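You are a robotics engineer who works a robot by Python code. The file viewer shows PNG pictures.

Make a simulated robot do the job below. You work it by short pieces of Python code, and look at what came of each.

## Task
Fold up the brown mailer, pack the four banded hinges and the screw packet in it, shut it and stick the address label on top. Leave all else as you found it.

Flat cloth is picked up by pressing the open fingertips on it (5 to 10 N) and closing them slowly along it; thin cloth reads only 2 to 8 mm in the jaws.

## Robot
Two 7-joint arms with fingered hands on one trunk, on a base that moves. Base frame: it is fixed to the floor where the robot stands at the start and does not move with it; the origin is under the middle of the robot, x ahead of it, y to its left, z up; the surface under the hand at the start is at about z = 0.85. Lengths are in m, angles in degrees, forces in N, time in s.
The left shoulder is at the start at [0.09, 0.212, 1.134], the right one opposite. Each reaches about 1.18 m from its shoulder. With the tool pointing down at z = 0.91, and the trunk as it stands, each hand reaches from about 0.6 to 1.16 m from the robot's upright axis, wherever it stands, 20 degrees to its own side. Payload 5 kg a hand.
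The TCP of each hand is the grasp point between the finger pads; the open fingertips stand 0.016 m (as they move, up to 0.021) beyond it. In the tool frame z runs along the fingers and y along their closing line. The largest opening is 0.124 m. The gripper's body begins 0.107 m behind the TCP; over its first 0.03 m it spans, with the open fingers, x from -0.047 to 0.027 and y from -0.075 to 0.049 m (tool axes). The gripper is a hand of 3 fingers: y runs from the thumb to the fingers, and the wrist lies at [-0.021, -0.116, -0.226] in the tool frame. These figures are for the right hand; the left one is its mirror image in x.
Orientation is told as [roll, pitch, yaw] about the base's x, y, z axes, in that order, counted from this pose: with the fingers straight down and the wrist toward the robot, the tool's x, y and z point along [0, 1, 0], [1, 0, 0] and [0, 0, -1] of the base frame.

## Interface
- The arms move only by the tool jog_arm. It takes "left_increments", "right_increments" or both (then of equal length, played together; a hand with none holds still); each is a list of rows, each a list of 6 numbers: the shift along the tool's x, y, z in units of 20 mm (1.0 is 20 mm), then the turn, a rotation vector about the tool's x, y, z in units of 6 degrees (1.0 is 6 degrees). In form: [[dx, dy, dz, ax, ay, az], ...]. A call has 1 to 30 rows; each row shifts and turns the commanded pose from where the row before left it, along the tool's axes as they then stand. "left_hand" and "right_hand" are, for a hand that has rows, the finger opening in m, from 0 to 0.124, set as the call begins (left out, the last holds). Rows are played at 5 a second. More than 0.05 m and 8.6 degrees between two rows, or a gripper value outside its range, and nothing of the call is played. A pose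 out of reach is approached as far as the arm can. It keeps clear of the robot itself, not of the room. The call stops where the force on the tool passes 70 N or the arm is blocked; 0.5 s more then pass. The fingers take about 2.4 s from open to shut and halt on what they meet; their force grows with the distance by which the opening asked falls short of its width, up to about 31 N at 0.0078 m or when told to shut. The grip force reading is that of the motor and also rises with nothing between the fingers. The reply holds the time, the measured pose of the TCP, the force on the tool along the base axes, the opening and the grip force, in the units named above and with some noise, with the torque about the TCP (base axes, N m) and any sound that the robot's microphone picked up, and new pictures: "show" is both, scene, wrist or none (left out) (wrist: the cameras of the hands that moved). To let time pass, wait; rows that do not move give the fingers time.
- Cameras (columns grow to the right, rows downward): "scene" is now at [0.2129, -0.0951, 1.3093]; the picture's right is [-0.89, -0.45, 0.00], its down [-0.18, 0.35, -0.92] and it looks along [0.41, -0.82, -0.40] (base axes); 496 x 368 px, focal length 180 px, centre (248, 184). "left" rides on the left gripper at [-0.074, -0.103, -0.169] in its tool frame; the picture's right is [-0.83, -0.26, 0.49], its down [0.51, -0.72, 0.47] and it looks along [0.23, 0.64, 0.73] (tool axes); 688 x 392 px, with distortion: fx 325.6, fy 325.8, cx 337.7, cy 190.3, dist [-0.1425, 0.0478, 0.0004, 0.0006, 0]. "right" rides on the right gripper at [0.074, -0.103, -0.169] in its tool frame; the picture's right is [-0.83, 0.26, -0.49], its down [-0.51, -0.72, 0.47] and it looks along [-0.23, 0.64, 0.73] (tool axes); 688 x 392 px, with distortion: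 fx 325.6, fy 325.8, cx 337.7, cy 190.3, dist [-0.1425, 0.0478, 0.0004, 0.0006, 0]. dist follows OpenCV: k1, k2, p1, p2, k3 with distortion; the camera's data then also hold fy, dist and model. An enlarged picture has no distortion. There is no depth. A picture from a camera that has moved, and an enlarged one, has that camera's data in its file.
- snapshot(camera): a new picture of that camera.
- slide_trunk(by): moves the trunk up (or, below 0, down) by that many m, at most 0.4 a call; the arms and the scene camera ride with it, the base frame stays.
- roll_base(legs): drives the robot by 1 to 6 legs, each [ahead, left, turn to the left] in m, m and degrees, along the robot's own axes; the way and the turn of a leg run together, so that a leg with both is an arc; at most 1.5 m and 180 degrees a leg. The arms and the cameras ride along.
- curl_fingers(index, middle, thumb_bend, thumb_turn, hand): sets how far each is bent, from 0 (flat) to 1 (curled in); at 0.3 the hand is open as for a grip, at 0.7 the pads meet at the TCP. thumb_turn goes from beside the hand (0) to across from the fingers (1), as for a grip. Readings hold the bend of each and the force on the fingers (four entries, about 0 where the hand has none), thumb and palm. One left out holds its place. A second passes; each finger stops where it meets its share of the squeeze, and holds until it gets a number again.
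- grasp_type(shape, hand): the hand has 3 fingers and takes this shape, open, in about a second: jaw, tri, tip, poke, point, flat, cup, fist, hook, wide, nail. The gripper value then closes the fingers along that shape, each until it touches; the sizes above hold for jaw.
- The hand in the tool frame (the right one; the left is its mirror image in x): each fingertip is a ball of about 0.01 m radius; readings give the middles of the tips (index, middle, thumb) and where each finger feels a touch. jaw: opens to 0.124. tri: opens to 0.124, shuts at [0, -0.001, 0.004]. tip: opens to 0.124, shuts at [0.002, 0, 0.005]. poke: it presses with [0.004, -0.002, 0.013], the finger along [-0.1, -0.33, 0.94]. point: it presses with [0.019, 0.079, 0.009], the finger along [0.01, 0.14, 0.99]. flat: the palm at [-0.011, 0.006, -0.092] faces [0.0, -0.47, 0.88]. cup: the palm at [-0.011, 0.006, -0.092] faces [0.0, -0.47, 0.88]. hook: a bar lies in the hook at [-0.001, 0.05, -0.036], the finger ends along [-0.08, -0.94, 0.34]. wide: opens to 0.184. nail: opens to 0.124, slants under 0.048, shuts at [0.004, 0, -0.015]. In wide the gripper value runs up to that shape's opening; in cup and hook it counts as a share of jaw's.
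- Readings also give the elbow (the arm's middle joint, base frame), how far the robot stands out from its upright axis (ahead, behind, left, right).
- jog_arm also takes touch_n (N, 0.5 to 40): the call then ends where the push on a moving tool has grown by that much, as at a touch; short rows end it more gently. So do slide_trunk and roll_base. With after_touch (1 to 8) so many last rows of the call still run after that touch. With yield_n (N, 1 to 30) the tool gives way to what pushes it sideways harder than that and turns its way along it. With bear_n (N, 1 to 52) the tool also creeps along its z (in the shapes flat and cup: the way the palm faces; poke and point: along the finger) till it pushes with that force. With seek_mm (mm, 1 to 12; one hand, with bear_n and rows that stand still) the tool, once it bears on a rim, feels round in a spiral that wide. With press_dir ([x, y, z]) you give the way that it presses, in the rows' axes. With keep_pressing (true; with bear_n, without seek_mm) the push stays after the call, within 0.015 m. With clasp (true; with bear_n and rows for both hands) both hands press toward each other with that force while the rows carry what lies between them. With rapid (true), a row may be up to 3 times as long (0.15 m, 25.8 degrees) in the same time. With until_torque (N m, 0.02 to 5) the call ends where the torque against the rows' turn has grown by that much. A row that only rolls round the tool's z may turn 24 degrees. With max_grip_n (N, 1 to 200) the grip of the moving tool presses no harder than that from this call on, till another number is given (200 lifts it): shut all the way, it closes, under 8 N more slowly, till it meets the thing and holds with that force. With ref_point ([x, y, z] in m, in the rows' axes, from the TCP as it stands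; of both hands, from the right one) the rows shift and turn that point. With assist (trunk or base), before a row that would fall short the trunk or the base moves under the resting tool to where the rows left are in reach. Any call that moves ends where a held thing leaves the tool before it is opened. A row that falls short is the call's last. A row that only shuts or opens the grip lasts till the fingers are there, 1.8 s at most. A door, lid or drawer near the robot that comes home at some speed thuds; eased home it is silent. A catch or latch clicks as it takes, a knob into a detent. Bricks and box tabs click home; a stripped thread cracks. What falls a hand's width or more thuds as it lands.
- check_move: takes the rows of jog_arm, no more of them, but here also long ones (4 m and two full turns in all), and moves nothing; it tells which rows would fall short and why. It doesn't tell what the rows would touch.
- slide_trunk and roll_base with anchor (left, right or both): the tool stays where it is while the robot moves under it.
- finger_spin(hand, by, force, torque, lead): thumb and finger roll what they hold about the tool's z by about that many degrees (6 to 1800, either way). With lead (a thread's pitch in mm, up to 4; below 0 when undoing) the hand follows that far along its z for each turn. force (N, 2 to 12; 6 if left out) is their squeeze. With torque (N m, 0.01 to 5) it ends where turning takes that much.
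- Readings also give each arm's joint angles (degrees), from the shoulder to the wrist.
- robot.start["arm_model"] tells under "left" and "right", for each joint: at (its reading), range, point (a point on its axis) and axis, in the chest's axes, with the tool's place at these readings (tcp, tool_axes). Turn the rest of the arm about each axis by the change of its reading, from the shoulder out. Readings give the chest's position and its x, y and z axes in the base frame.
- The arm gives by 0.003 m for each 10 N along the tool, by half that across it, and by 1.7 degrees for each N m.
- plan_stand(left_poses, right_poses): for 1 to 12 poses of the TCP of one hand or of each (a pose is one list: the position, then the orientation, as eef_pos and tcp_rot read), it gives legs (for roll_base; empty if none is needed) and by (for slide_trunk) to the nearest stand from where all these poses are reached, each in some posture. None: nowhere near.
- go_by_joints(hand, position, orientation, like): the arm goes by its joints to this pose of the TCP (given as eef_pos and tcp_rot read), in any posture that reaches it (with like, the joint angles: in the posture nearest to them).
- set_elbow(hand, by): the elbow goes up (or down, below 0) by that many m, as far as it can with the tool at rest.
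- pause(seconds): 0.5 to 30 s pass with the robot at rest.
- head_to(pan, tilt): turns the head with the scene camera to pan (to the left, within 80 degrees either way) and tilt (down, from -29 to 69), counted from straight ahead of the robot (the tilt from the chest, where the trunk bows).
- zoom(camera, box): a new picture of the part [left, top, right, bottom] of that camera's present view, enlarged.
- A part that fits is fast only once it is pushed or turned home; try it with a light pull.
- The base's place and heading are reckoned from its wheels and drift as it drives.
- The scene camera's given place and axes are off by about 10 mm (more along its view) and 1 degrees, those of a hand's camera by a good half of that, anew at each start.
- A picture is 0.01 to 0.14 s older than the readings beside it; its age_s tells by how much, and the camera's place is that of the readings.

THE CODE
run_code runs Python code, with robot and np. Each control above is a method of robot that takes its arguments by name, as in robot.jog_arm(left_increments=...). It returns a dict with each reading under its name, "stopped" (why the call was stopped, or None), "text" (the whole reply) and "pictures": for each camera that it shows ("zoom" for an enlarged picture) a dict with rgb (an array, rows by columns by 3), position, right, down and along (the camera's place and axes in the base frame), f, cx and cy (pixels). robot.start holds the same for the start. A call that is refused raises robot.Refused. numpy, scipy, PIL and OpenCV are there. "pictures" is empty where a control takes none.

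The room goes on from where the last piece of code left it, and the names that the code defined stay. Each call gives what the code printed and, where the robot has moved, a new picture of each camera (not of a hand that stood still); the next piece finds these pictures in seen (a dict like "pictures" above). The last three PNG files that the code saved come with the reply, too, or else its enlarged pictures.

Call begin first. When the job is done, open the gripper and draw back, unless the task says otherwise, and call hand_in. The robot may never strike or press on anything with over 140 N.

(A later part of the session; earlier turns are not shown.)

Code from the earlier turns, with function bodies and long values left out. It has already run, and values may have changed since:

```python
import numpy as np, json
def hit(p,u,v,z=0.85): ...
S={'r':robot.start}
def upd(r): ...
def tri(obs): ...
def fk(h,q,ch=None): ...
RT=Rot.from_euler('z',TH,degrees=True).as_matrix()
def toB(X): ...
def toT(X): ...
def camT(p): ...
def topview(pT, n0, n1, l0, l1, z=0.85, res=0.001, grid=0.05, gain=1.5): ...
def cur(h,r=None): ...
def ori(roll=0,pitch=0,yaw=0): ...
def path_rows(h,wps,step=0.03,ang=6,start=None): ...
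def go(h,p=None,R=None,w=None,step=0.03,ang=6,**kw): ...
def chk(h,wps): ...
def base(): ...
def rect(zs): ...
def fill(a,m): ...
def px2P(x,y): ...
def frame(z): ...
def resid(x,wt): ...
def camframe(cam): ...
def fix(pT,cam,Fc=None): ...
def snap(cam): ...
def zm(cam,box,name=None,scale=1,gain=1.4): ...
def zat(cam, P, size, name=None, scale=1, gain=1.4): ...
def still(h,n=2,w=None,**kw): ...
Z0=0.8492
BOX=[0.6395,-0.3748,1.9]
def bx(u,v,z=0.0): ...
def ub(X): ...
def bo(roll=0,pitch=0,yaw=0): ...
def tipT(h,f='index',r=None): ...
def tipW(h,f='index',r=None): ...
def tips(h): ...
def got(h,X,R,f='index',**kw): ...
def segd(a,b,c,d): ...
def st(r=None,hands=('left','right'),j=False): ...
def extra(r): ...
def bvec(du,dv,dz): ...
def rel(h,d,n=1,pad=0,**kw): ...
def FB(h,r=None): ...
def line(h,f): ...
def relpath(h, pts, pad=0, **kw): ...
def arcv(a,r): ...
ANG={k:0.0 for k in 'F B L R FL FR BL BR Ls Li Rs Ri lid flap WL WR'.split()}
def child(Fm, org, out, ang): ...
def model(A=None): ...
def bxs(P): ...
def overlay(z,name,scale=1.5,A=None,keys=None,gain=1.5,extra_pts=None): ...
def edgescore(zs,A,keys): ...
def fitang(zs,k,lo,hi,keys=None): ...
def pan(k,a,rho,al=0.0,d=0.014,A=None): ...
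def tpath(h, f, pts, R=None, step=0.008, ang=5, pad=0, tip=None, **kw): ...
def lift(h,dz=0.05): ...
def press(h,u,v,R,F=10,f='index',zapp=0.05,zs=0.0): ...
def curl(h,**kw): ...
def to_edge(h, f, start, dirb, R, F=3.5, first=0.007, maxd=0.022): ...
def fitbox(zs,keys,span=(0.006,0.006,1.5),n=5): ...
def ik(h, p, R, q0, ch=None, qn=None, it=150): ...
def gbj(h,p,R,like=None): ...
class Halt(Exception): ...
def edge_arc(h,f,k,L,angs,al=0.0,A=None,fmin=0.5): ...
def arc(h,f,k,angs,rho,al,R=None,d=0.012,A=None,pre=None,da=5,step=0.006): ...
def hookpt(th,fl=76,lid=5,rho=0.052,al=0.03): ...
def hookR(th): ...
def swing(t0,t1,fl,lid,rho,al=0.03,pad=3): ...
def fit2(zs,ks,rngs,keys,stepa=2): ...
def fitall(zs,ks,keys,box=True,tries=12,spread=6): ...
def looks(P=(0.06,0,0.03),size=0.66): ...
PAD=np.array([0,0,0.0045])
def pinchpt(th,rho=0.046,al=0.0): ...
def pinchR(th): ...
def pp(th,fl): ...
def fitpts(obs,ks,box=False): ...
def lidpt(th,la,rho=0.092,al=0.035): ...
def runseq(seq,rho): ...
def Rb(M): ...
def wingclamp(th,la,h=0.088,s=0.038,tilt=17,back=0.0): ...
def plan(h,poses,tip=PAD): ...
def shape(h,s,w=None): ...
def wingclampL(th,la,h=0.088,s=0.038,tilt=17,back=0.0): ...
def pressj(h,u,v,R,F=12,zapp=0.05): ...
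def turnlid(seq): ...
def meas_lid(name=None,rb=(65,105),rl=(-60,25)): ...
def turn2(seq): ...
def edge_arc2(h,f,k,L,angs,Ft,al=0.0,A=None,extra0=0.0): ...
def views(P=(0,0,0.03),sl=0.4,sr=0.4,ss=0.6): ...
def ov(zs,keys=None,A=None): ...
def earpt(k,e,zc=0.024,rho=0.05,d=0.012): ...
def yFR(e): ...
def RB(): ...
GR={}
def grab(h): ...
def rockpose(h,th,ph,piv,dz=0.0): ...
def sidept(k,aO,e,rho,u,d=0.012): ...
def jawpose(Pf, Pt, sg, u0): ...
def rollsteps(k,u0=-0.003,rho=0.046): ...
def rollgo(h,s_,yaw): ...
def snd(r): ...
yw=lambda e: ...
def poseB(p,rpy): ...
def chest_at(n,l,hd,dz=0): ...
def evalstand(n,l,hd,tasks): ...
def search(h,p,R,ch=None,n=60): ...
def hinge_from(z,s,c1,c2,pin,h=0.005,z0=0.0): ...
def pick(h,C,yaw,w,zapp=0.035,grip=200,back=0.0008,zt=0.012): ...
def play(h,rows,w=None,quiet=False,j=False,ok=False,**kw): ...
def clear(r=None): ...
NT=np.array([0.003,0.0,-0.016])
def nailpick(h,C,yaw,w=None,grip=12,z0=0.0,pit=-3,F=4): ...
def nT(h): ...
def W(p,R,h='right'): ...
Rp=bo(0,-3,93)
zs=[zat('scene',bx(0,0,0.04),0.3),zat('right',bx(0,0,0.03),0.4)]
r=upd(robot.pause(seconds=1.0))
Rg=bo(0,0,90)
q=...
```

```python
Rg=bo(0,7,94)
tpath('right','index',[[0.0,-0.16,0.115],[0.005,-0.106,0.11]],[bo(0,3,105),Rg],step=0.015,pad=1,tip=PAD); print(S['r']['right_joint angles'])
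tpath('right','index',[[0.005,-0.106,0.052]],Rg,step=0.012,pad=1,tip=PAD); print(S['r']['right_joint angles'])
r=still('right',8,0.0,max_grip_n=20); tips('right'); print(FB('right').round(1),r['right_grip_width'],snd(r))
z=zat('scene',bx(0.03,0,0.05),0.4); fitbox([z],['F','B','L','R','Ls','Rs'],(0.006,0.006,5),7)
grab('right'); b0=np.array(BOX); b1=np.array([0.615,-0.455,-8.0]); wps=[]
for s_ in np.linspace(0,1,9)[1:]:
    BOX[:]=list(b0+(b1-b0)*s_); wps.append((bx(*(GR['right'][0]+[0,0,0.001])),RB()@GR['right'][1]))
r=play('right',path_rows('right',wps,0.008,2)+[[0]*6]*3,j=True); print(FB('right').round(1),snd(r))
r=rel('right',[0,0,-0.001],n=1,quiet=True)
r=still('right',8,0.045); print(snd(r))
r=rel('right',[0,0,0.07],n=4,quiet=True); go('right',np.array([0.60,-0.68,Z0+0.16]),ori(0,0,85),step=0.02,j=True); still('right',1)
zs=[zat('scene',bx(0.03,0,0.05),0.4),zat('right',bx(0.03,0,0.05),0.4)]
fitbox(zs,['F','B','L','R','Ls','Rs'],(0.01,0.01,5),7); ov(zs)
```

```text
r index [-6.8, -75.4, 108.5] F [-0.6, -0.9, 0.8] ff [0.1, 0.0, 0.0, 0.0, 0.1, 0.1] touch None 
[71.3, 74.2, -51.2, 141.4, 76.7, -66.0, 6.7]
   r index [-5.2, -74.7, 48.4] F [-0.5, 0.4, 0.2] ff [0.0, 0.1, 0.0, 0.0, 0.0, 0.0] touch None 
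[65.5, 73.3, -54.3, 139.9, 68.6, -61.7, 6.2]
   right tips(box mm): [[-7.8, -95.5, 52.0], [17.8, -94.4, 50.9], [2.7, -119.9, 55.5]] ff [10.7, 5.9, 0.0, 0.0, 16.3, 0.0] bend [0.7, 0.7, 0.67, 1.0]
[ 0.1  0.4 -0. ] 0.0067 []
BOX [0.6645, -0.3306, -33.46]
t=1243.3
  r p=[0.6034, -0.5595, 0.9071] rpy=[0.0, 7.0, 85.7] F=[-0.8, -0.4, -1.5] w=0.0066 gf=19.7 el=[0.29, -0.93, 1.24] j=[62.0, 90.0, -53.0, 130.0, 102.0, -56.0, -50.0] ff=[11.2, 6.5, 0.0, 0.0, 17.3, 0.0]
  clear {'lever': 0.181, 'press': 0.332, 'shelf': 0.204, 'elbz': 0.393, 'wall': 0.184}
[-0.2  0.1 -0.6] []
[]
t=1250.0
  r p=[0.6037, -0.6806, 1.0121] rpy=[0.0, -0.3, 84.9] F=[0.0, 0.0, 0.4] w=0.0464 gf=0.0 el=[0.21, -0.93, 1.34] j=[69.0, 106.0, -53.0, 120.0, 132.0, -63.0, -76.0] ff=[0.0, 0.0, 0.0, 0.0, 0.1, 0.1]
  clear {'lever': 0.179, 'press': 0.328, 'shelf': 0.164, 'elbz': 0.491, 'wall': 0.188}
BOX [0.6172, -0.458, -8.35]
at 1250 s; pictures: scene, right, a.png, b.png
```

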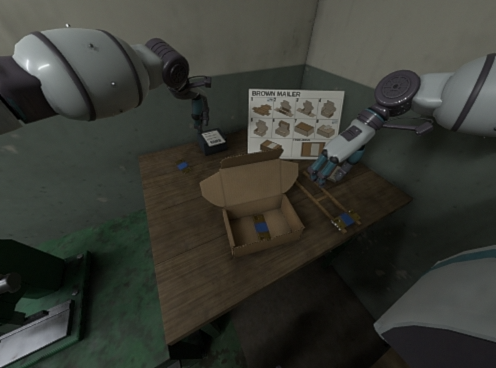

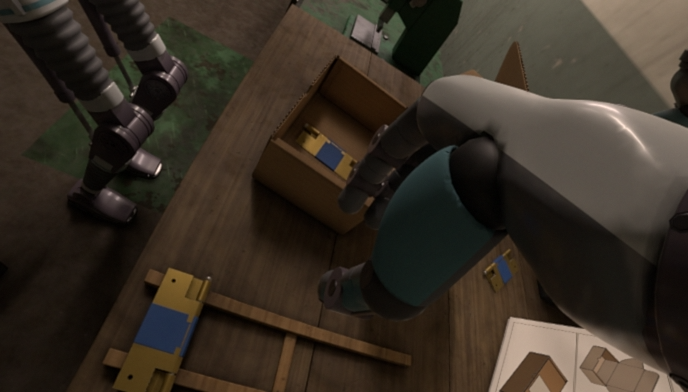

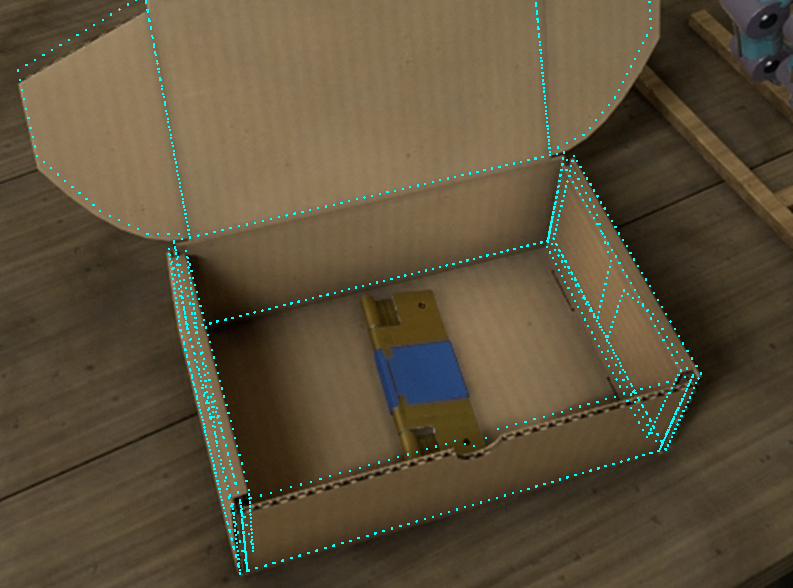

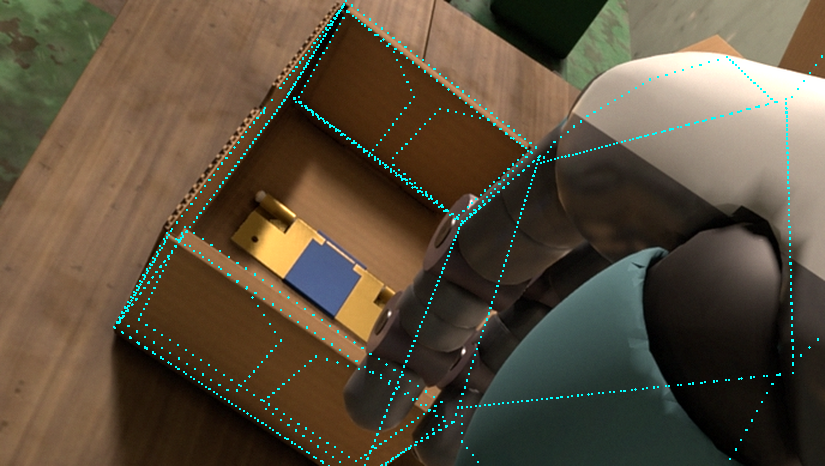

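```python
ANG['F']=87
shape('left','nail',0.046)
wps=[W([1.02,-0.33,Z0+0.17],ori(0,-2,-50),'left'),W([1.045,-0.30,Z0+0.11],ori(0,-3,-70),'left'),W([1.06,-0.33,Z0+0.07],ori(0,-3,-76),'left')]
chk('left',wps+[W([1.053,-0.287,Z0+0.01],ori(0,-3,-76),'left')])
for wp in wps[:2]: go('left',*wp,step=0.02,ang=5,j=True)
go('left',*W([1.053,-0.30,Z0+0.075],ori(0,-3,-76),'left'),step=0.02,j=True); still('left',3); print(S['r']['left_fingertips'])
za=zat('left',[1.053,-0.287,Z0],0.18,'a.png',1.2,gain=1.7); zb=zat('scene',[1.053,-0.287,Z0+0.01],0.2,'b.png',1.5,gain=1.7)
```

```text
every row is in reach
t=1257.4
  l p=[1.0218, -0.3296, 1.0038] rpy=[0.2, -2.3, -50.1] F=[-0.3, 1.1, 0.7] w=0.0457 gf=0.1 el=[0.65, 0.1, 1.24] j=[114.0, 16.0, -90.0, 72.0, 88.0, -49.0, 1.0] ff=[0.0, 0.0, 0.0, 0.1, 0.0, 0.0]
  clear {'lever': 0.138, 'press': 0.247, 'shelf': 0.164, 'elbz': 0.491, 'wall': 0.187}
t=1258.7
  l p=[1.0471, -0.2995, 0.9435] rpy=[-0.3, -2.8, -70.0] F=[0.0, 0.5, 0.4] w=0.0457 gf=0.1 el=[0.66, 0.07, 1.18] j=[106.0, 12.0, -82.0, 55.0, 104.0, -56.0, -40.0] ff=[0.0, 0.1, 0.0, 0.0, 0.0, 0.2]
  clear {'lever': 0.149, 'press': 0.227, 'shelf': 0.164, 'elbz': 0.436, 'wall': 0.188}
t=1260.1
  l p=[1.0575, -0.2994, 0.9066] rpy=[0.0, -3.3, -75.8] F=[-0.2, 0.2, 0.0] w=0.0457 gf=0.0 el=[0.66, 0.04, 1.16] j=[104.0, 9.0, -79.0, 46.0, 106.0, -60.0, -52.0] ff=[0.0, 0.0, 0.0, 0.1, 0.1, 0.0]
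  clear {'lever': 0.171, 'press': 0.241, 'shelf': 0.165, 'elbz': 0.417, 'wall': 0.188}
[[-0.003, 0.0329, -0.014], [0.0126, -0.0058, -0.057], [-0.0032, -0.0343, -0.0161]]
at 1261 s; pictures: scene, left, a.png, b.png
```

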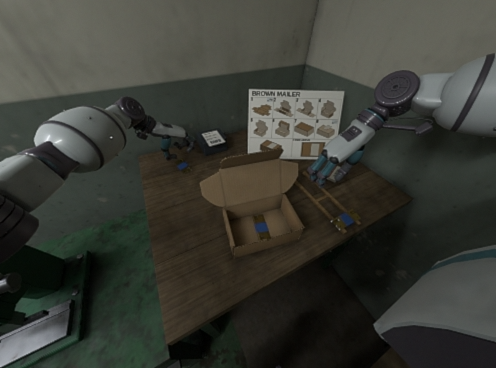

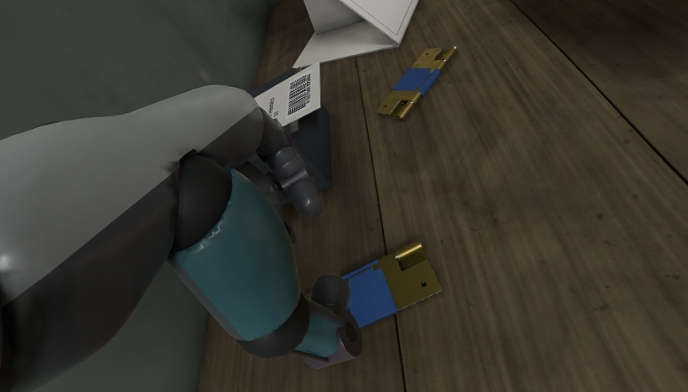

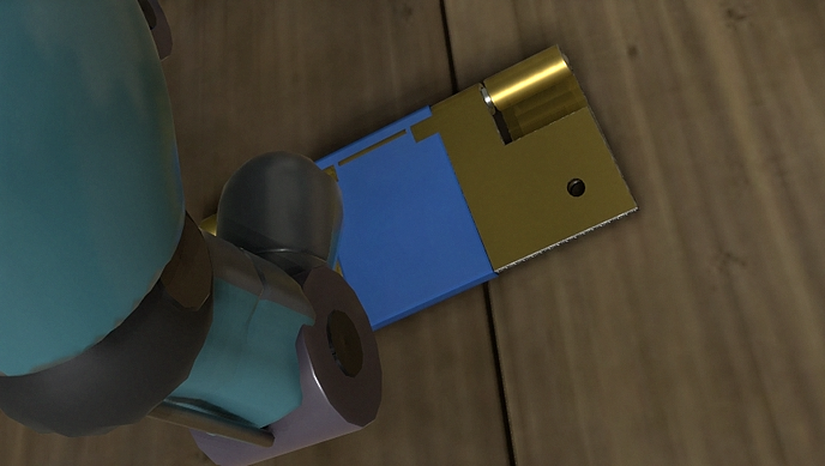

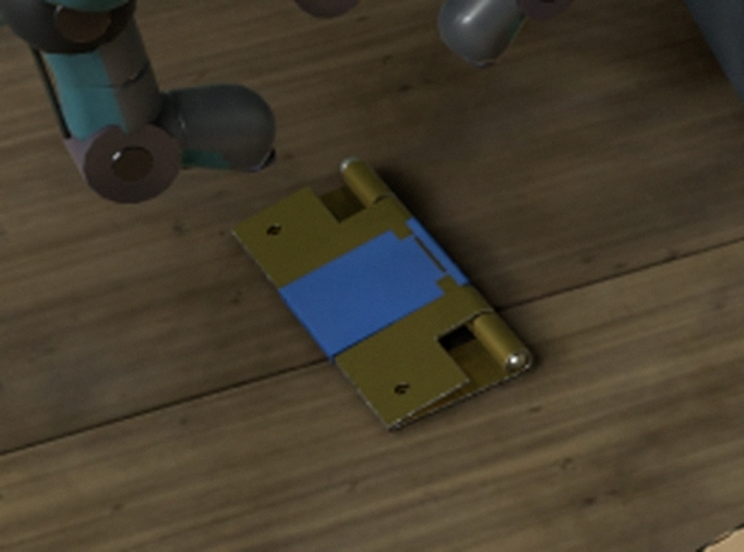

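```python
P,e=tri([(za,637/1.2,208/1.2),(zb,390/1.5,427/1.5)]); print(P-[0,0,Z0],e)
C2,a2=hinge_from(zb,1.5,(390,427),(231,231),(514,360),h=0.003)
A=hit(za,637/1.2,208/1.2,Z0+0.003); B=hit(za,497/1.2,272/1.2,Z0+0.0035); B2=hit(za,372/1.2,326/1.2,Z0+0.0035); K=hit(za,556/1.2,47/1.2,Z0+0.008); print(A,B,B2,K)
ax=(B2-A)*[1,1,0]; ax/=np.linalg.norm(ax); nrm=np.array([ax[1],-ax[0],0]); yaw=np.degrees(np.arctan2(nrm[1],nrm[0]))
C=A+ax*0.0515+nrm*0.021; print(C,yaw,(B-A)@ax,(B2-A)@ax)
r=nailpick('left',C,yaw,grip=7,pit=-2,F=5)
za=zat('left',C+[0,0,0.005],0.15,'a.png',1.2,gain=1.7); zb=zat('scene',C+[0,0,0.01],0.16,'b.png',1.5,gain=1.7)
```

```text
[ 0.99851359 -0.27884274  0.00341215] [0.0006, 0.0006]
centre [ 1.0533 -0.2875  0.8522] len 0.1008 width 0.0412 leaf->knuckle dir -76.3
[ 0.99835822 -0.27835713  0.8522    ] [ 1.03057004 -0.2702332   0.8527    ] [ 1.06146439 -0.26328235  0.8527    ] [ 1.00780197 -0.31673182  0.8572    ]
[ 1.05332806 -0.28681681  0.8522    ] -76.56497851950702 0.03321785572468819 0.06488172951549463
touch [ 1.0539 -0.2892  0.0124] [-0.3, 0.8, -0.3] [0.0, 0.0, 0.1, 0.0, 0.3, 0.1] None
bear [ 1.0526 -0.2883  0.0119] [0.27, 0.94, 4.2] [0.0, 0.0, 0.0, 0.1, 3.6, 0.0] [None, None, [-0.0023, -0.0343, -0.0062]]
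closed 0.0362 6.9 [7.0, 0.0, 0.0, 0.0, 10.6, 0.0] [0.52, 0.98, 4.82] [[-0.0034, 0.0219, -0.0131], None, [0.0005, -0.0226, -0.0059]] [[-0.004, 0.0269, -0.0152], [0.013, -0.0045, -0.0692], [-0.0031, -0.029, -0.0173]] [ 1.0529 -0.288   0.0114]
at 1270 s; pictures: scene, left, a.png, b.png
```

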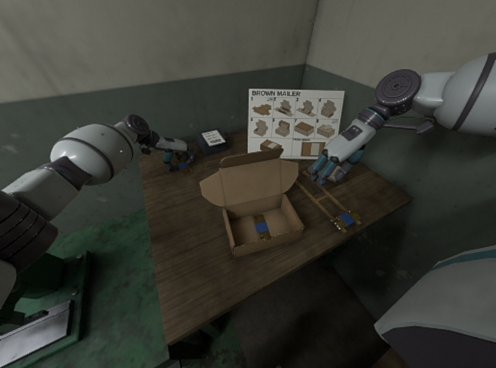

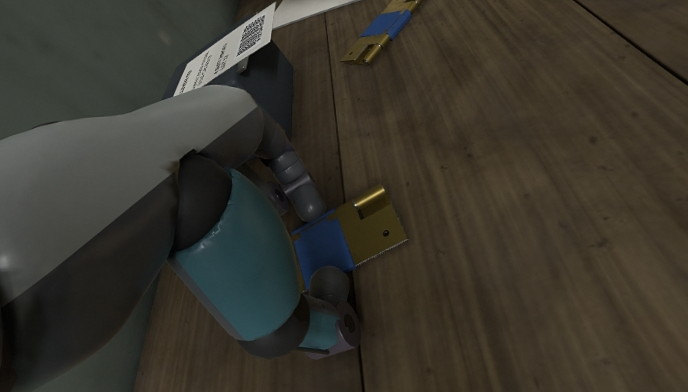

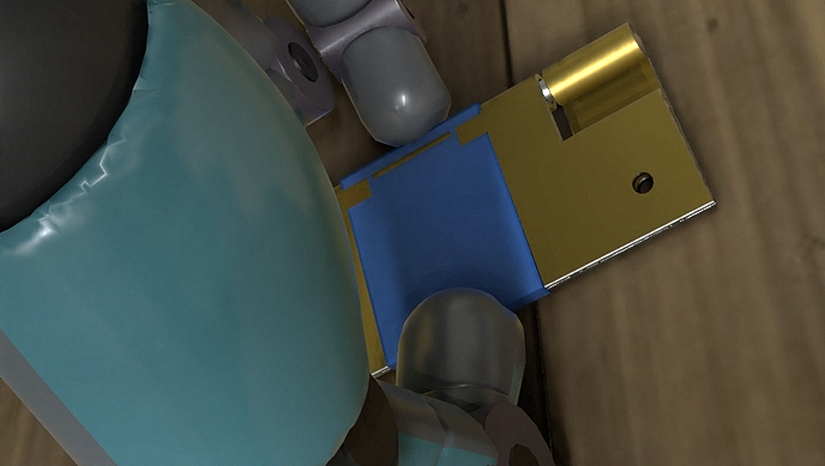

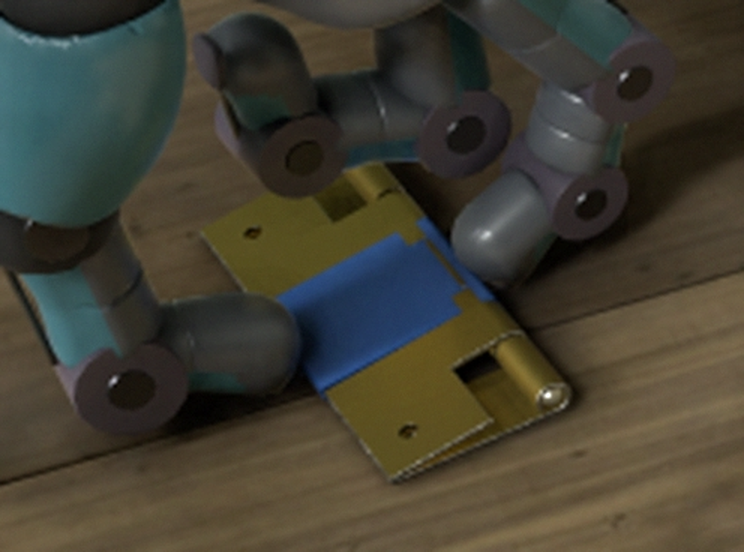

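```python
r=rel('left',[0,0,0.024],n=5,pad=2,ok=True); print(r['left_grip_width'],r['left_finger forces'],r.get('left_touch'),r.get('left_mean force'))
zc=zat('scene',C+[0,0,0.03],0.16,'c.png',1.2,gain=1.7)
r=upd(robot.pause(seconds=3)); print(r['left_grip_width'],r['left_finger forces'],r.get('left_touch'),r.get('left_mean force'))
za=zat('left',C+[0,0,0.025],0.15,'a.png',1.2,gain=1.7); zb=zat('scene',C+[0,0,0.03],0.16,'b.png',1.2,gain=1.7)
```

```text
t=1271.8
  l p=[1.0544, -0.288, 0.867] rpy=[0.0, -2.1, -76.8] F=[-0.5, -0.5, -1.9] w=0.0358 gf=7.5
0.0358 [5.8, 0.1, 0.0, 0.0, 5.9, 0.1] [[-0.0043, 0.02, -0.0134], None, [0.0022, -0.0216, -0.0063]] [0.01, -0.19, -0.36]
0.0343 [5.2, 0.1, 0.0, 0.0, 5.3, 0.1] [[-0.0038, 0.0197, -0.0122], None, [0.0023, -0.0217, -0.0046]] [0.01, 0.02, -0.93]
at 1275 s; pictures: scene, left, c.png, a.png, b.png
```

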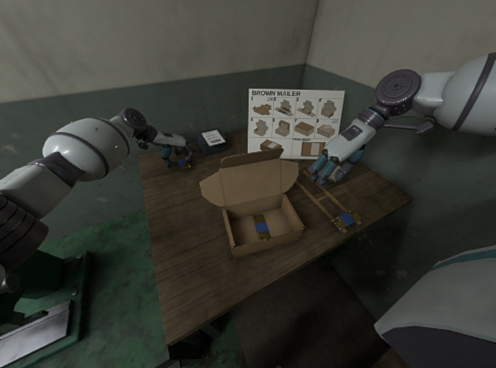

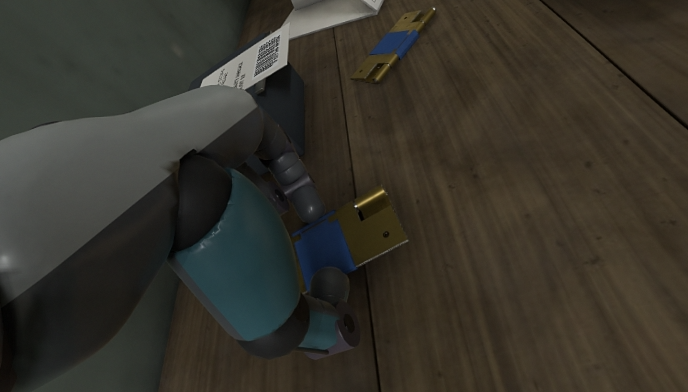

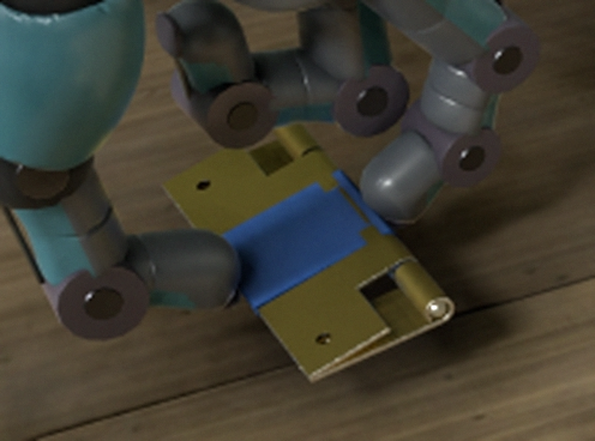

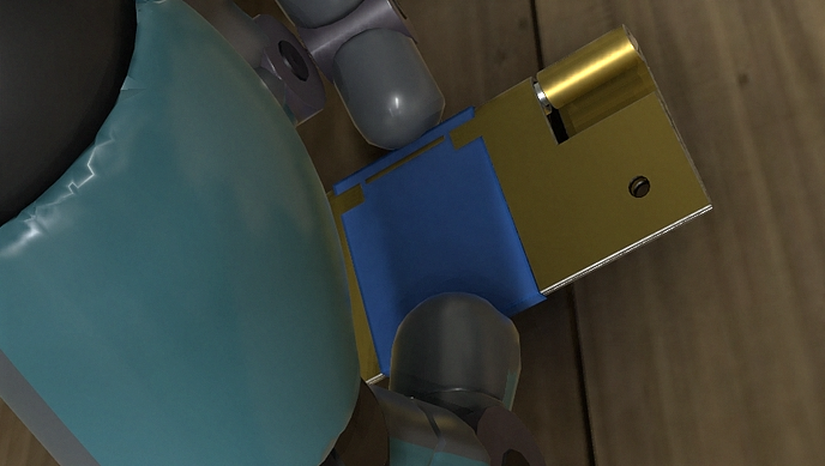

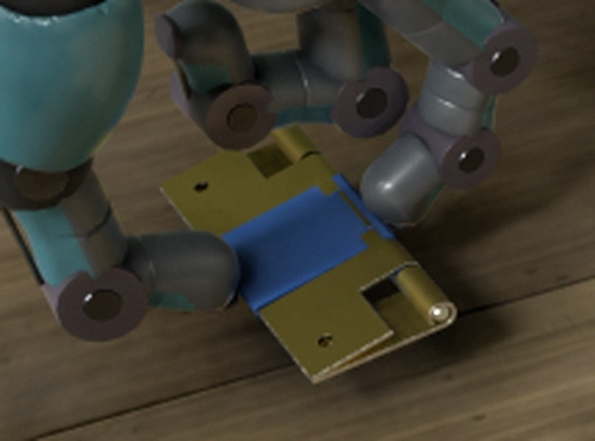

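```python
r=still('left',2,0.0,max_grip_n=10); print(r['left_grip_width'],r['left_finger forces'],r.get('left_touch'),r['left_fingertips'])
def simpath(h,wps,q=None,qn=None):
    q=np.array(S['r'][h+'_joint angles'] if q is None else q,float)
    for p,R in wps:
        q,e=ik(h,p,R,q,qn=qn,it=60 if qn is None else 80); rr=dict(S['r']); rr[h+'_joint angles']=q; pts=toT(fk(h,q)[2]); rr[h+'_elbow']=toB(pts[3])
        print((p-[0,0,Z0]).round(2),q.round(0),'e%.3f'%e,'el',pts[3].round(2),clear(rr))
Rp=bo(0,-2,-90)
wps=[W([0.95,-0.27,Z0+0.04],ori(0,-2,-85),'left'),W([0.80,-0.235,Z0+0.04],ori(0,-2,-98),'left'),W([0.66,-0.25,Z0+0.07],ori(0,-2,-100),'left'),W([0.64,-0.30,Z0+0.125],Rp,'left'),W(bx(0.006,0.0,0.125),Rp,'left'),W(bx(0.006,0.0,0.025),Rp,'left')]
simpath('left',wps)
```

```text
0.0343 [8.2, 0.1, 0.0, 0.1, 8.4, 0.0] [[-0.0033, 0.0209, -0.0118], None, [0.0026, -0.0205, -0.0059]] [[-0.004, 0.0272, -0.0137], [0.0134, -0.0023, -0.0709], [-0.0019, -0.0288, -0.0152]]
[ 0.95 -0.27  0.02] [100.  21. -81.  70. 103. -59. -50.] e0.000 el [0.62 0.14 1.12] {'lever': 0.113, 'press': 0.147, 'shelf': 0.164, 'elbz': 0.385, 'wall': 0.188}
[ 0.8  -0.24  0.02] [ 97.  34. -83.  95. 103. -60. -50.] e0.000 el [0.57 0.23 1.12] {'lever': 0.106, 'press': 0.113, 'shelf': 0.164, 'elbz': 0.379, 'wall': 0.188}
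[ 0.66 -0.25  0.05] [ 98.  41. -85. 118.  95. -56. -34.] e0.000 el [0.54 0.28 1.13] {'lever': 0.156, 'press': 0.138, 'shelf': 0.164, 'elbz': 0.394, 'wall': 0.188}
[ 0.64 -0.3   0.11] [103.  36. -84. 121.  93. -57. -22.] e0.000 el [0.57 0.25 1.16] {'lever': 0.159, 'press': 0.147, 'shelf': 0.164, 'elbz': 0.417, 'wall': 0.188}
[ 0.63 -0.46  0.11] [104.  17. -87. 113.  84. -55.  -8.] e0.000 el [0.64 0.1  1.15] {'lever': 0.135, 'press': 0.188, 'shelf': 0.164, 'elbz': 0.414, 'wall': 0.188}
[ 0.63 -0.46  0.01] [ 98.  17. -92. 110.  78. -51. -12.] e0.000 el [0.63 0.1  1.1 ] {'lever': 0.139, 'press': 0.164, 'shelf': 0.164, 'elbz': 0.359, 'wall': 0.188}
at 1275 s; pictures: scene
```

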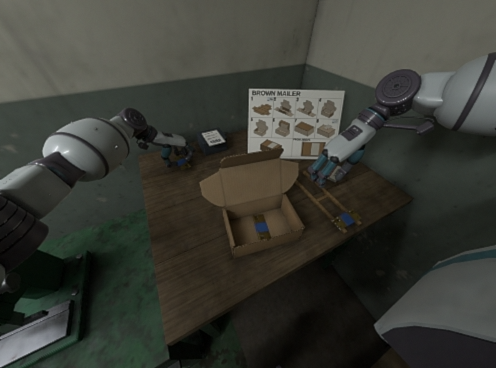

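```python
L_=lambda p,y: W([p[0],p[1],Z0+p[2]],ori(0,-2,y),'left')
for name,wps in [('A',[L_((1.0,-0.32,0.04),-60),L_((0.95,-0.33,0.04),-35),L_((0.89,-0.29,0.04),-10),L_((0.82,-0.24,0.04),0),L_((0.74,-0.25,0.05),-10),L_((0.66,-0.30,0.125),-50),L_((0.63,-0.40,0.125),-85),W(bx(0.006,0.0,0.125),Rp,'left')]),
                 ('B',[L_((1.0,-0.33,0.15),-60),L_((0.95,-0.38,0.28),-60),L_((0.85,-0.42,0.31),-70),L_((0.72,-0.45,0.31),-85),L_((0.63,-0.46,0.25),-98)])]:
    print(name); simpath('left',wps)
```

```text
A
[ 1.   -0.32  0.02] [104.  17. -89.  69.  90. -46. -17.] e0.000 el [0.64 0.1  1.15] {'lever': 0.132, 'press': 0.186, 'shelf': 0.164, 'elbz': 0.41, 'wall': 0.188}
[ 0.95 -0.33  0.02] [107.  20. -96.  87.  58. -47.  39.] e0.000 el [0.64 0.13 1.17] {'lever': 0.126, 'press': 0.18, 'shelf': 0.164, 'elbz': 0.433, 'wall': 0.188}
[ 0.89 -0.29  0.02] [105.  25. -95. 102.  40. -68.  74.] e0.000 el [0.62 0.17 1.16] {'lever': 0.128, 'press': 0.151, 'shelf': 0.164, 'elbz': 0.419, 'wall': 0.188}
[ 0.82 -0.24  0.02] [104.  31. -95. 115.  36. -79.  87.] e0.000 el [0.59 0.21 1.15] {'lever': 0.143, 'press': 0.136, 'shelf': 0.164, 'elbz': 0.412, 'wall': 0.188}
[ 0.74 -0.25  0.03] [104.  34. -97. 126.  34. -79.  85.] e0.000 el [0.58 0.23 1.16] {'lever': 0.163, 'press': 0.142, 'shelf': 0.164, 'elbz': 0.416, 'wall': 0.188}
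[ 0.66 -0.3   0.11] [114.  36. -98. 132.  52. -57.  52.] e0.000 el [0.58 0.25 1.23] {'lever': 0.18, 'press': 0.203, 'shelf': 0.164, 'elbz': 0.488, 'wall': 0.188}
[ 0.63 -0.4   0.11] [ 119.   24. -102.  121.   79.  -41.   12.] e0.000 el [0.63 0.16 1.26] {'lever': 0.141, 'press': 0.241, 'shelf': 0.164, 'elbz': 0.49, 'wall': 0.188}
[ 0.63 -0.46  0.11] [ 118.   16. -100.  113.   92.  -41.   -8.] e0.000 el [0.65 0.1  1.26] {'lever': 0.144, 'press': 0.266, 'shelf': 0.164, 'elbz': 0.49, 'wall': 0.188}
B
[ 1.   -0.33  0.13] [111.  17. -87.  71.  92. -52. -13.] e0.000 el [0.65 0.1  1.21] {'lever': 0.133, 'press': 0.222, 'shelf': 0.164, 'elbz': 0.468, 'wall': 0.188}
[ 0.95 -0.38  0.26] [120.  16. -85.  79.  93. -58.  -1.] e0.000 el [0.65 0.1  1.28] {'lever': 0.148, 'press': 0.287, 'shelf': 0.164, 'elbz': 0.49, 'wall': 0.188}
[ 0.85 -0.42  0.29] [122.  17. -83.  90.  95. -59.   0.] e0.000 el [0.65 0.1  1.3 ] {'lever': 0.15, 'press': 0.297, 'shelf': 0.164, 'elbz': 0.49, 'wall': 0.188}
[ 0.72 -0.45  0.29] [121.  17. -82. 104.  98. -59.  -2.] e0.000 el [0.65 0.1  1.3 ] {'lever': 0.149, 'press': 0.294, 'shelf': 0.164, 'elbz': 0.49, 'wall': 0.188}
[ 0.63 -0.46  0.23] [117.  16. -83. 112.  97. -57.  -7.] e0.000 el [0.65 0.1  1.26] {'lever': 0.142, 'press': 0.264, 'shelf': 0.164, 'elbz': 0.49, 'wall': 0.188}
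at 1275 s; pictures: none, as the robot has not moved
```

```python
def swivel(h,dz,q=None):
    q=np.array(S['r'][h+'_joint angles'] if q is None else q,float); p,R,pts,ax=fk(h,q); pT=toT(p); RT_=RT.T@R; z0=pts[3][2]
    for i in range(400):
        p_,R_,pts,ax=fk(h,q)
        if (pts[3][2]-z0-dz)*np.sign(dz)>=0: break
        J=np.vstack([np.cross(ax,p_-pts).T,ax.T]); nv=np.linalg.svd(J)[2][-1]
        if (fk(h,q+nv*0.5)[2][3][2]-pts[3][2])*dz<0: nv=-nv
        q,e=ik(h,pT,RT_,q+nv*1.0,it=5)
    return q
wpsA=[L_((1.053,-0.288,0.035),-77),L_((1.0,-0.30,0.04),-75),L_((0.95,-0.29,0.04),-70),L_((0.88,-0.26,0.04),-65),L_((0.80,-0.24,0.04),-65),L_((0.72,-0.25,0.06),-70),L_((0.66,-0.29,0.125),-80),L_((0.635,-0.38,0.125),-92),W(bx(0.006,0.0,0.125),Rp,'left'),W(bx(0.006,0.0,0.025),Rp,'left')]
for dz in (-0.06,-0.09):
    print(dz); simpath('left',wpsA,q=swivel('left',dz))
```

```text
-0.06
[ 1.06 -0.29  0.02] [ 92.   4. -51.  43.  78. -71. -56.] e0.000 el [0.64 0.   1.08] {'lever': 0.205, 'press': 0.252, 'shelf': 0.164, 'elbz': 0.335, 'wall': 0.188}
[ 1.   -0.3   0.02] [ 87.  10. -53.  62.  75. -71. -43.] e0.000 el [0.61 0.05 1.04] {'lever': 0.174, 'press': 0.206, 'shelf': 0.164, 'elbz': 0.297, 'wall': 0.188}
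[ 0.95 -0.29  0.02] [ 83.  16. -53.  77.  70. -70. -30.] e0.000 el [0.59 0.1  1.01] {'lever': 0.153, 'press': 0.17, 'shelf': 0.164, 'elbz': 0.269, 'wall': 0.188}
[ 0.88 -0.26  0.02] [ 77.  24. -53.  93.  66. -70. -17.] e0.000 el [0.54 0.16 0.98] {'lever': 0.143, 'press': 0.147, 'shelf': 0.164, 'elbz': 0.244, 'wall': 0.188}
[ 0.8  -0.24  0.02] [ 72.  31. -53. 107.  64. -71. -11.] e0.000 el [0.5  0.21 0.97] {'lever': 0.158, 'press': 0.152, 'shelf': 0.164, 'elbz': 0.23, 'wall': 0.188}
[ 0.72 -0.25  0.04] [ 71.  34. -53. 118.  64. -73.  -8.] e0.000 el [0.48 0.23 0.97] {'lever': 0.184, 'press': 0.166, 'shelf': 0.164, 'elbz': 0.228, 'wall': 0.188}
[ 0.66 -0.29  0.11] [ 75.  30. -54. 124.  70. -79.  -7.] e0.000 el [0.51 0.2  0.98] {'lever': 0.188, 'press': 0.154, 'shelf': 0.164, 'elbz': 0.244, 'wall': 0.188}
[ 0.64 -0.38  0.11] [ 78.  19. -59. 119.  72. -81. -12.] e0.000 el [0.56 0.12 0.98] {'lever': 0.17, 'press': 0.164, 'shelf': 0.164, 'elbz': 0.24, 'wall': 0.188}
[ 0.63 -0.46  0.11] [ 80.  10. -63. 113.  71. -81. -14.] e0.000 el [0.58 0.05 0.98] {'lever': 0.191, 'press': 0.216, 'shelf': 0.164, 'elbz': 0.244, 'wall': 0.188}
[ 0.63 -0.46  0.01] [ 74.  12. -67. 110.  66. -75. -20.] e0.000 el [0.55 0.06 0.94] {'lever': 0.205, 'press': 0.22, 'shelf': 0.164, 'elbz': 0.2, 'wall': 0.188}
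-0.09
[ 1.06 -0.29  0.02] [ 88.  -2. -31.  43.  60. -79. -59.] e0.000 el [ 0.63 -0.04  1.05] {'lever': 0.241, 'press': 0.289, 'shelf': 0.164, 'elbz': 0.196, 'wall': 0.188}
[ 1.   -0.3   0.02] [ 80.   2. -33.  62.  57. -82. -48.] e0.000 el [ 0.59 -0.01  0.99] {'lever': 0.227, 'press': 0.268, 'shelf': 0.164, 'elbz': 0.139, 'wall': 0.188}
[ 0.95 -0.29  0.02] [ 73.   6. -33.  77.  54. -83. -37.] e0.000 el [0.56 0.02 0.94] {'lever': 0.216, 'press': 0.251, 'shelf': 0.164, 'elbz': 0.205, 'wall': 0.188}
[ 0.88 -0.26  0.02] [ 65.  11. -32.  93.  51. -86. -27.] e0.000 el [0.51 0.06 0.9 ] {'lever': 0.208, 'press': 0.238, 'shelf': 0.164, 'elbz': 0.161, 'wall': 0.188}
[ 0.8  -0.24  0.02] [ 58.  16. -31. 107.  51. -89. -22.] e0.000 el [0.45 0.1  0.87] {'lever': 0.217, 'press': 0.241, 'shelf': 0.164, 'elbz': 0.131, 'wall': 0.188}
[ 0.72 -0.25  0.04] [ 55.  18. -31. 118.  54. -93. -20.] e0.000 el [0.43 0.11 0.86] {'lever': 0.243, 'press': 0.257, 'shelf': 0.164, 'elbz': 0.118, 'wall': 0.188}
[ 0.66 -0.29  0.11] [  59.   14.  -34.  124.   60. -101.  -17.] e0.000 el [0.46 0.08 0.87] {'lever': 0.257, 'press': 0.259, 'shelf': 0.164, 'elbz': 0.131, 'wall': 0.188}
[ 0.64 -0.38  0.11] [  62.    6.  -42.  119.   60. -101.  -20.] e0.000 el [0.49 0.02 0.88] {'lever': 0.281, 'press': 0.287, 'shelf': 0.164, 'elbz': 0.139, 'wall': 0.188}
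[ 0.63 -0.46  0.11] [ 65.  -1. -47. 113.  59. -99. -23.] e0.000 el [ 0.51 -0.04  0.89] {'lever': 0.307, 'press': 0.329, 'shelf': 0.164, 'elbz': 0.041, 'wall': 0.188}
[ 0.63 -0.46  0.01] [ 58.   3. -51. 110.  55. -92. -30.] e0.000 el [ 0.46 -0.02  0.85] {'lever': 0.329, 'press': 0.331, 'shelf': 0.164, 'elbz': 0.005, 'wall': 0.188}
at 1275 s; pictures: none, as the robot has not moved
```

```python
r=upd(robot.set_elbow(hand='left',by=-0.072)); extra(r); st(hands=['left'],j=True)
def carry(h,wps,step=0.012,ang=3,lever=0.145):
    for wp in wps:
        r=play(h,path_rows(h,[wp],step,ang),quiet=True); c=clear()
        print((cur(h)[0]-[0,0,Z0]).round(3),r[h+'_grip_width'],r[h+'_finger forces'][0],r.get(h+'_touch'),'el',toT(r[h+'_elbow']).round(2),c)
        if h=='left' and min(c['lever'],c['press'])<lever: print('LEVER'); return False
    return True
ok=carry('left',wpsA[1:6])
zb=zat('scene',cur('left')[0],0.3,'b.png',1.4,gain=1.7)
```

```text
t=1276.8
  l p=[1.0545, -0.2879, 0.867] rpy=[-0.1, -2.2, -76.7] F=[0.4, -0.4, -1.1] w=0.0343 gf=10.0 el=[0.63, -0.0, 1.07] j=[90.0, 2.0, -46.0, 44.0, 73.0, -73.0, -56.0] ff=[8.6, 0.1, 0.0, 0.0, 8.7, 0.1]
  clear {'lever': 0.213, 'press': 0.26, 'shelf': 0.164, 'elbz': 0.216, 'wall': 0.187}
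[ 1.003 -0.302  0.023] 0.0343 8.7 [[-0.0031, 0.0205, -0.0123], None, [0.0026, -0.0213, -0.0053]] el [0.6  0.03 1.02] {'lever': 0.19, 'press': 0.224, 'shelf': 0.167, 'elbz': 0.285, 'wall': 0.188}
[ 0.954 -0.288  0.023] 0.0343 8.5 [[-0.0034, 0.0219, -0.0112], None, [0.0026, -0.0213, -0.0066]] el [0.58 0.07 0.99] {'lever': 0.169, 'press': 0.191, 'shelf': 0.167, 'elbz': 0.252, 'wall': 0.188}
[ 0.884 -0.258  0.023] 0.0343 8.6 [[-0.0028, 0.021, -0.0123], None, [0.0034, -0.0209, -0.0055]] el [0.53 0.14 0.96] {'lever': 0.16, 'press': 0.172, 'shelf': 0.166, 'elbz': 0.219, 'wall': 0.188}
[ 0.803 -0.238  0.026] 0.0343 8.5 [[-0.0025, 0.0217, -0.0122], None, [0.0037, -0.0203, -0.006]] el [0.48 0.18 0.94] {'lever': 0.174, 'press': 0.176, 'shelf': 0.166, 'elbz': 0.2, 'wall': 0.188}
[ 0.723 -0.25   0.044] 0.0339 7.7 [[-0.004, 0.0214, -0.0109], None, [0.0027, -0.0208, -0.0056]] el [0.46 0.2  0.94] {'lever': 0.199, 'press': 0.189, 'shelf': 0.165, 'elbz': 0.195, 'wall': 0.189}
at 1285 s; pictures: scene, left, b.png
```

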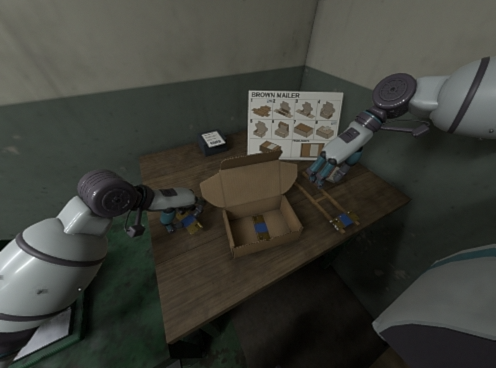

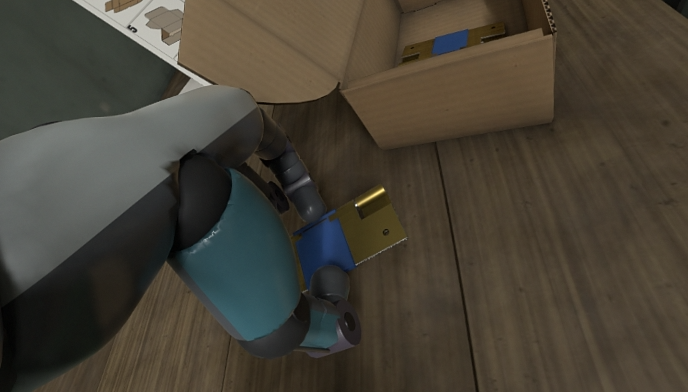

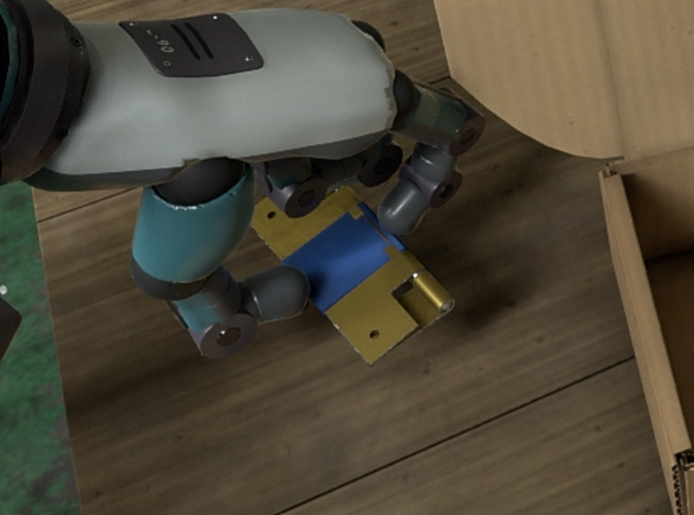

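```python
ok=carry('left',[L_((0.665,-0.26,0.10),-78),L_((0.645,-0.30,0.125),-86),L_((0.632,-0.39,0.125),-94),W(bx(0.007,-0.008,0.12),Rp,'left')])
if ok:
    r=upd(robot.set_elbow(hand='left',by=0.05)); extra(r); st(hands=['left'],j=True)
    ok=carry('left',[W(bx(0.007,-0.008,0.05),Rp,'left')],step=0.01); still('left',1)
zs=[zat('scene',bx(0,0,0.04),0.3),zat('left',bx(0,0,0.03),0.25)]; ov(zs)
```

```text
[ 0.669 -0.262  0.083] 0.0339 8.2 [[-0.0033, 0.0213, -0.0114], None, [0.0022, -0.0209, -0.0059]] el [0.47 0.21 0.95] {'lever': 0.209, 'press': 0.188, 'shelf': 0.166, 'elbz': 0.21, 'wall': 0.188}
[ 0.648 -0.3    0.109] 0.0339 8.1 [[-0.0041, 0.0211, -0.0116], None, [0.0018, -0.021, -0.006]] el [0.5  0.17 0.95] {'lever': 0.202, 'press': 0.178, 'shelf': 0.166, 'elbz': 0.212, 'wall': 0.188}
[ 0.635 -0.392  0.111] 0.0339 8.0 [[-0.0042, 0.021, -0.0114], None, [0.0021, -0.0206, -0.0057]] el [0.54 0.09 0.96] {'lever': 0.193, 'press': 0.198, 'shelf': 0.166, 'elbz': 0.216, 'wall': 0.189}
[ 0.623 -0.466  0.102] 0.0339 8.0 [[0.0024, 0.0204, -0.0052], None, [0.0027, -0.0212, -0.0064]] el [0.56 0.02 0.96] {'lever': 0.219, 'press': 0.245, 'shelf': 0.166, 'elbz': 0.216, 'wall': 0.188}
t=1293.3
  l p=[0.6227, -0.4662, 0.9514] rpy=[0.1, -2.0, -98.7] F=[-0.8, -0.2, -0.5] w=0.0339 gf=9.9 el=[0.59, 0.06, 1.0] j=[82.0, 11.0, -67.0, 112.0, 72.0, -77.0, -14.0] ff=[8.2, 0.0, 0.1, 0.0, 7.9, 0.1]
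  clear {'lever': 0.184, 'press': 0.207, 'shelf': 0.166, 'elbz': 0.263, 'wall': 0.189}
[ 0.628 -0.468  0.034] 0.0335 8.0 [[0.002, 0.0218, -0.0055], None, [0.0028, -0.0209, -0.0054]] el [0.57 0.06 0.97] {'lever': 0.193, 'press': 0.211, 'shelf': 0.165, 'elbz': 0.234, 'wall': 0.189}
at 1296 s; pictures: scene, left, a.png, b.png
```

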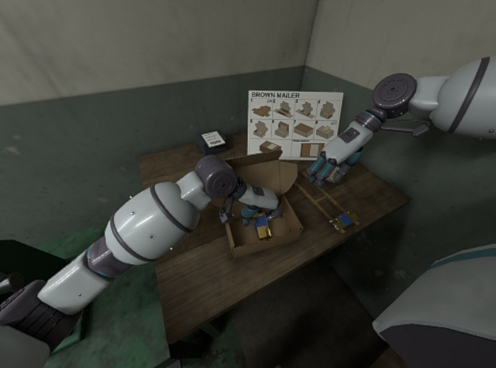

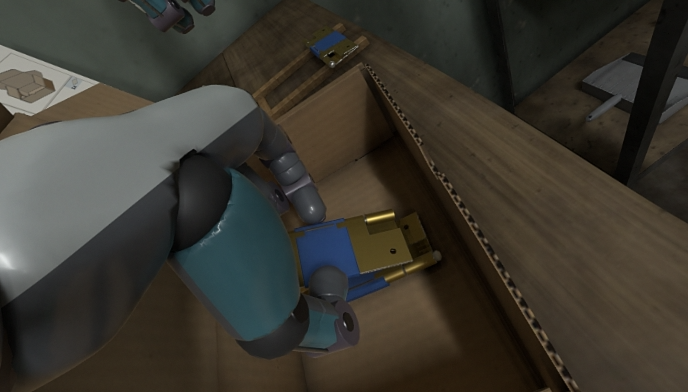

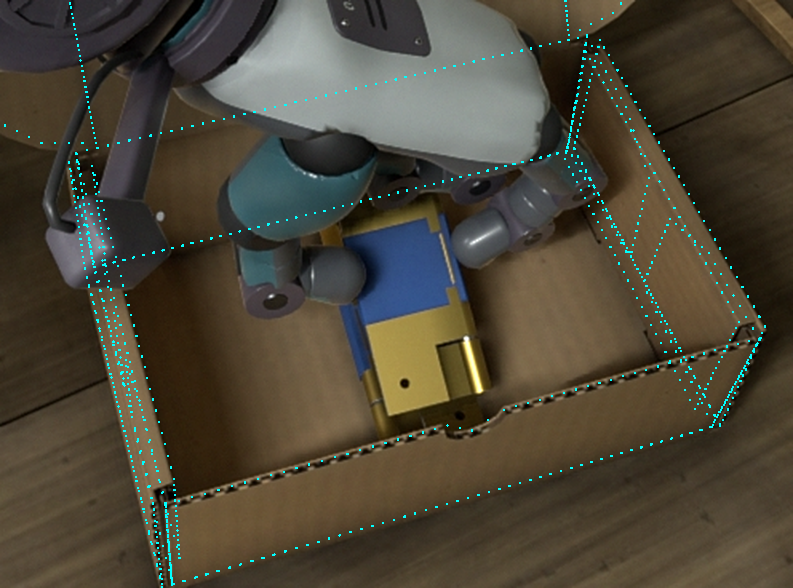

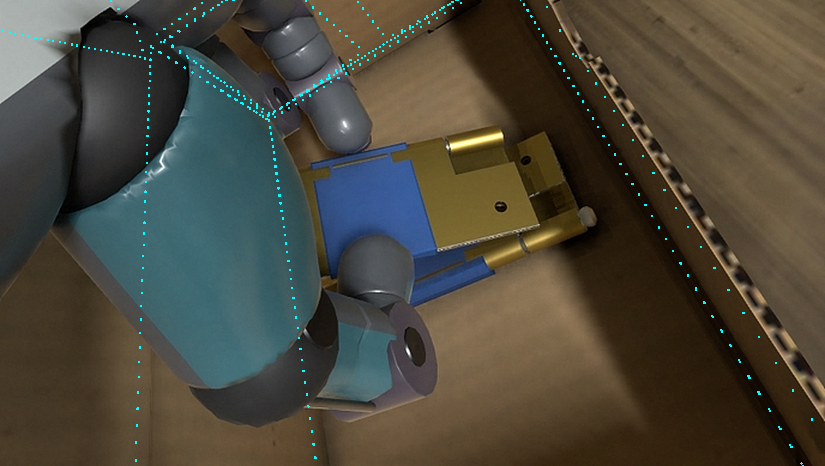

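```python
r=rel('left',[0,0,-0.026],n=13,touch_n=2,quiet=True,ok=True); print(r['stopped'],ub(cur('left')[0]+Rp@nT('left')).round(4),r['left_finger forces'],r['left_grip_width'],snd(r))
r=still('left',6,0.047,ok=True); print(snd(r))
r=rel('left',[0,0,0.10],n=7,pad=1,j=True)
zs=[zat('scene',bx(0,0,0.04),0.3),zat('left',bx(0,0,0.02),0.25)]; ov(zs)
```

```text
> stopped in row 7 (left hand): the held thing left the tool; the commanded pose is now the measured one
t=1297.3 STOP: stopped in row 7 (left hand): the held thing left the tool; the commanded pose is now the measured one
  l p=[0.6285, -0.4684, 0.8746] rpy=[0.1, -2.0, -98.3] F=[-0.5, 0.1, -0.7] w=0.0150 gf=0.1 el=[0.56, 0.06, 0.97] j=[77.0, 12.0, -70.0, 109.0, 68.0, -72.0, -18.0] ff=[0.0, 0.0, 0.0, 0.1, 0.0, 0.0]
{'lever': 0.194, 'press': 0.212, 'shelf': 0.166, 'elbz': 0.229, 'wall': 0.189}
stopped in row 7 (left hand): the held thing left the tool; the commanded pose is now the measured one [ 0.0097 -0.0081  0.0414] [0.0, 0.0, 0.0, 0.1, 0.0, 0.0] 0.015 []
[]
t=1301.8
  l p=[0.6299, -0.4698, 0.9748] rpy=[0.1, -2.0, -98.3] F=[0.2, -0.9, -0.9] w=0.0476 gf=0.1 el=[0.6, 0.05, 1.01] j=[83.0, 10.0, -65.0, 112.0, 73.0, -78.0, -13.0] ff=[0.0, 0.0, 0.0, 0.1, 0.0, 0.0]
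  clear {'lever': 0.186, 'press': 0.212, 'shelf': 0.166, 'elbz': 0.272, 'wall': 0.189}
at 1302 s; pictures: scene, left, a.png, b.png
```

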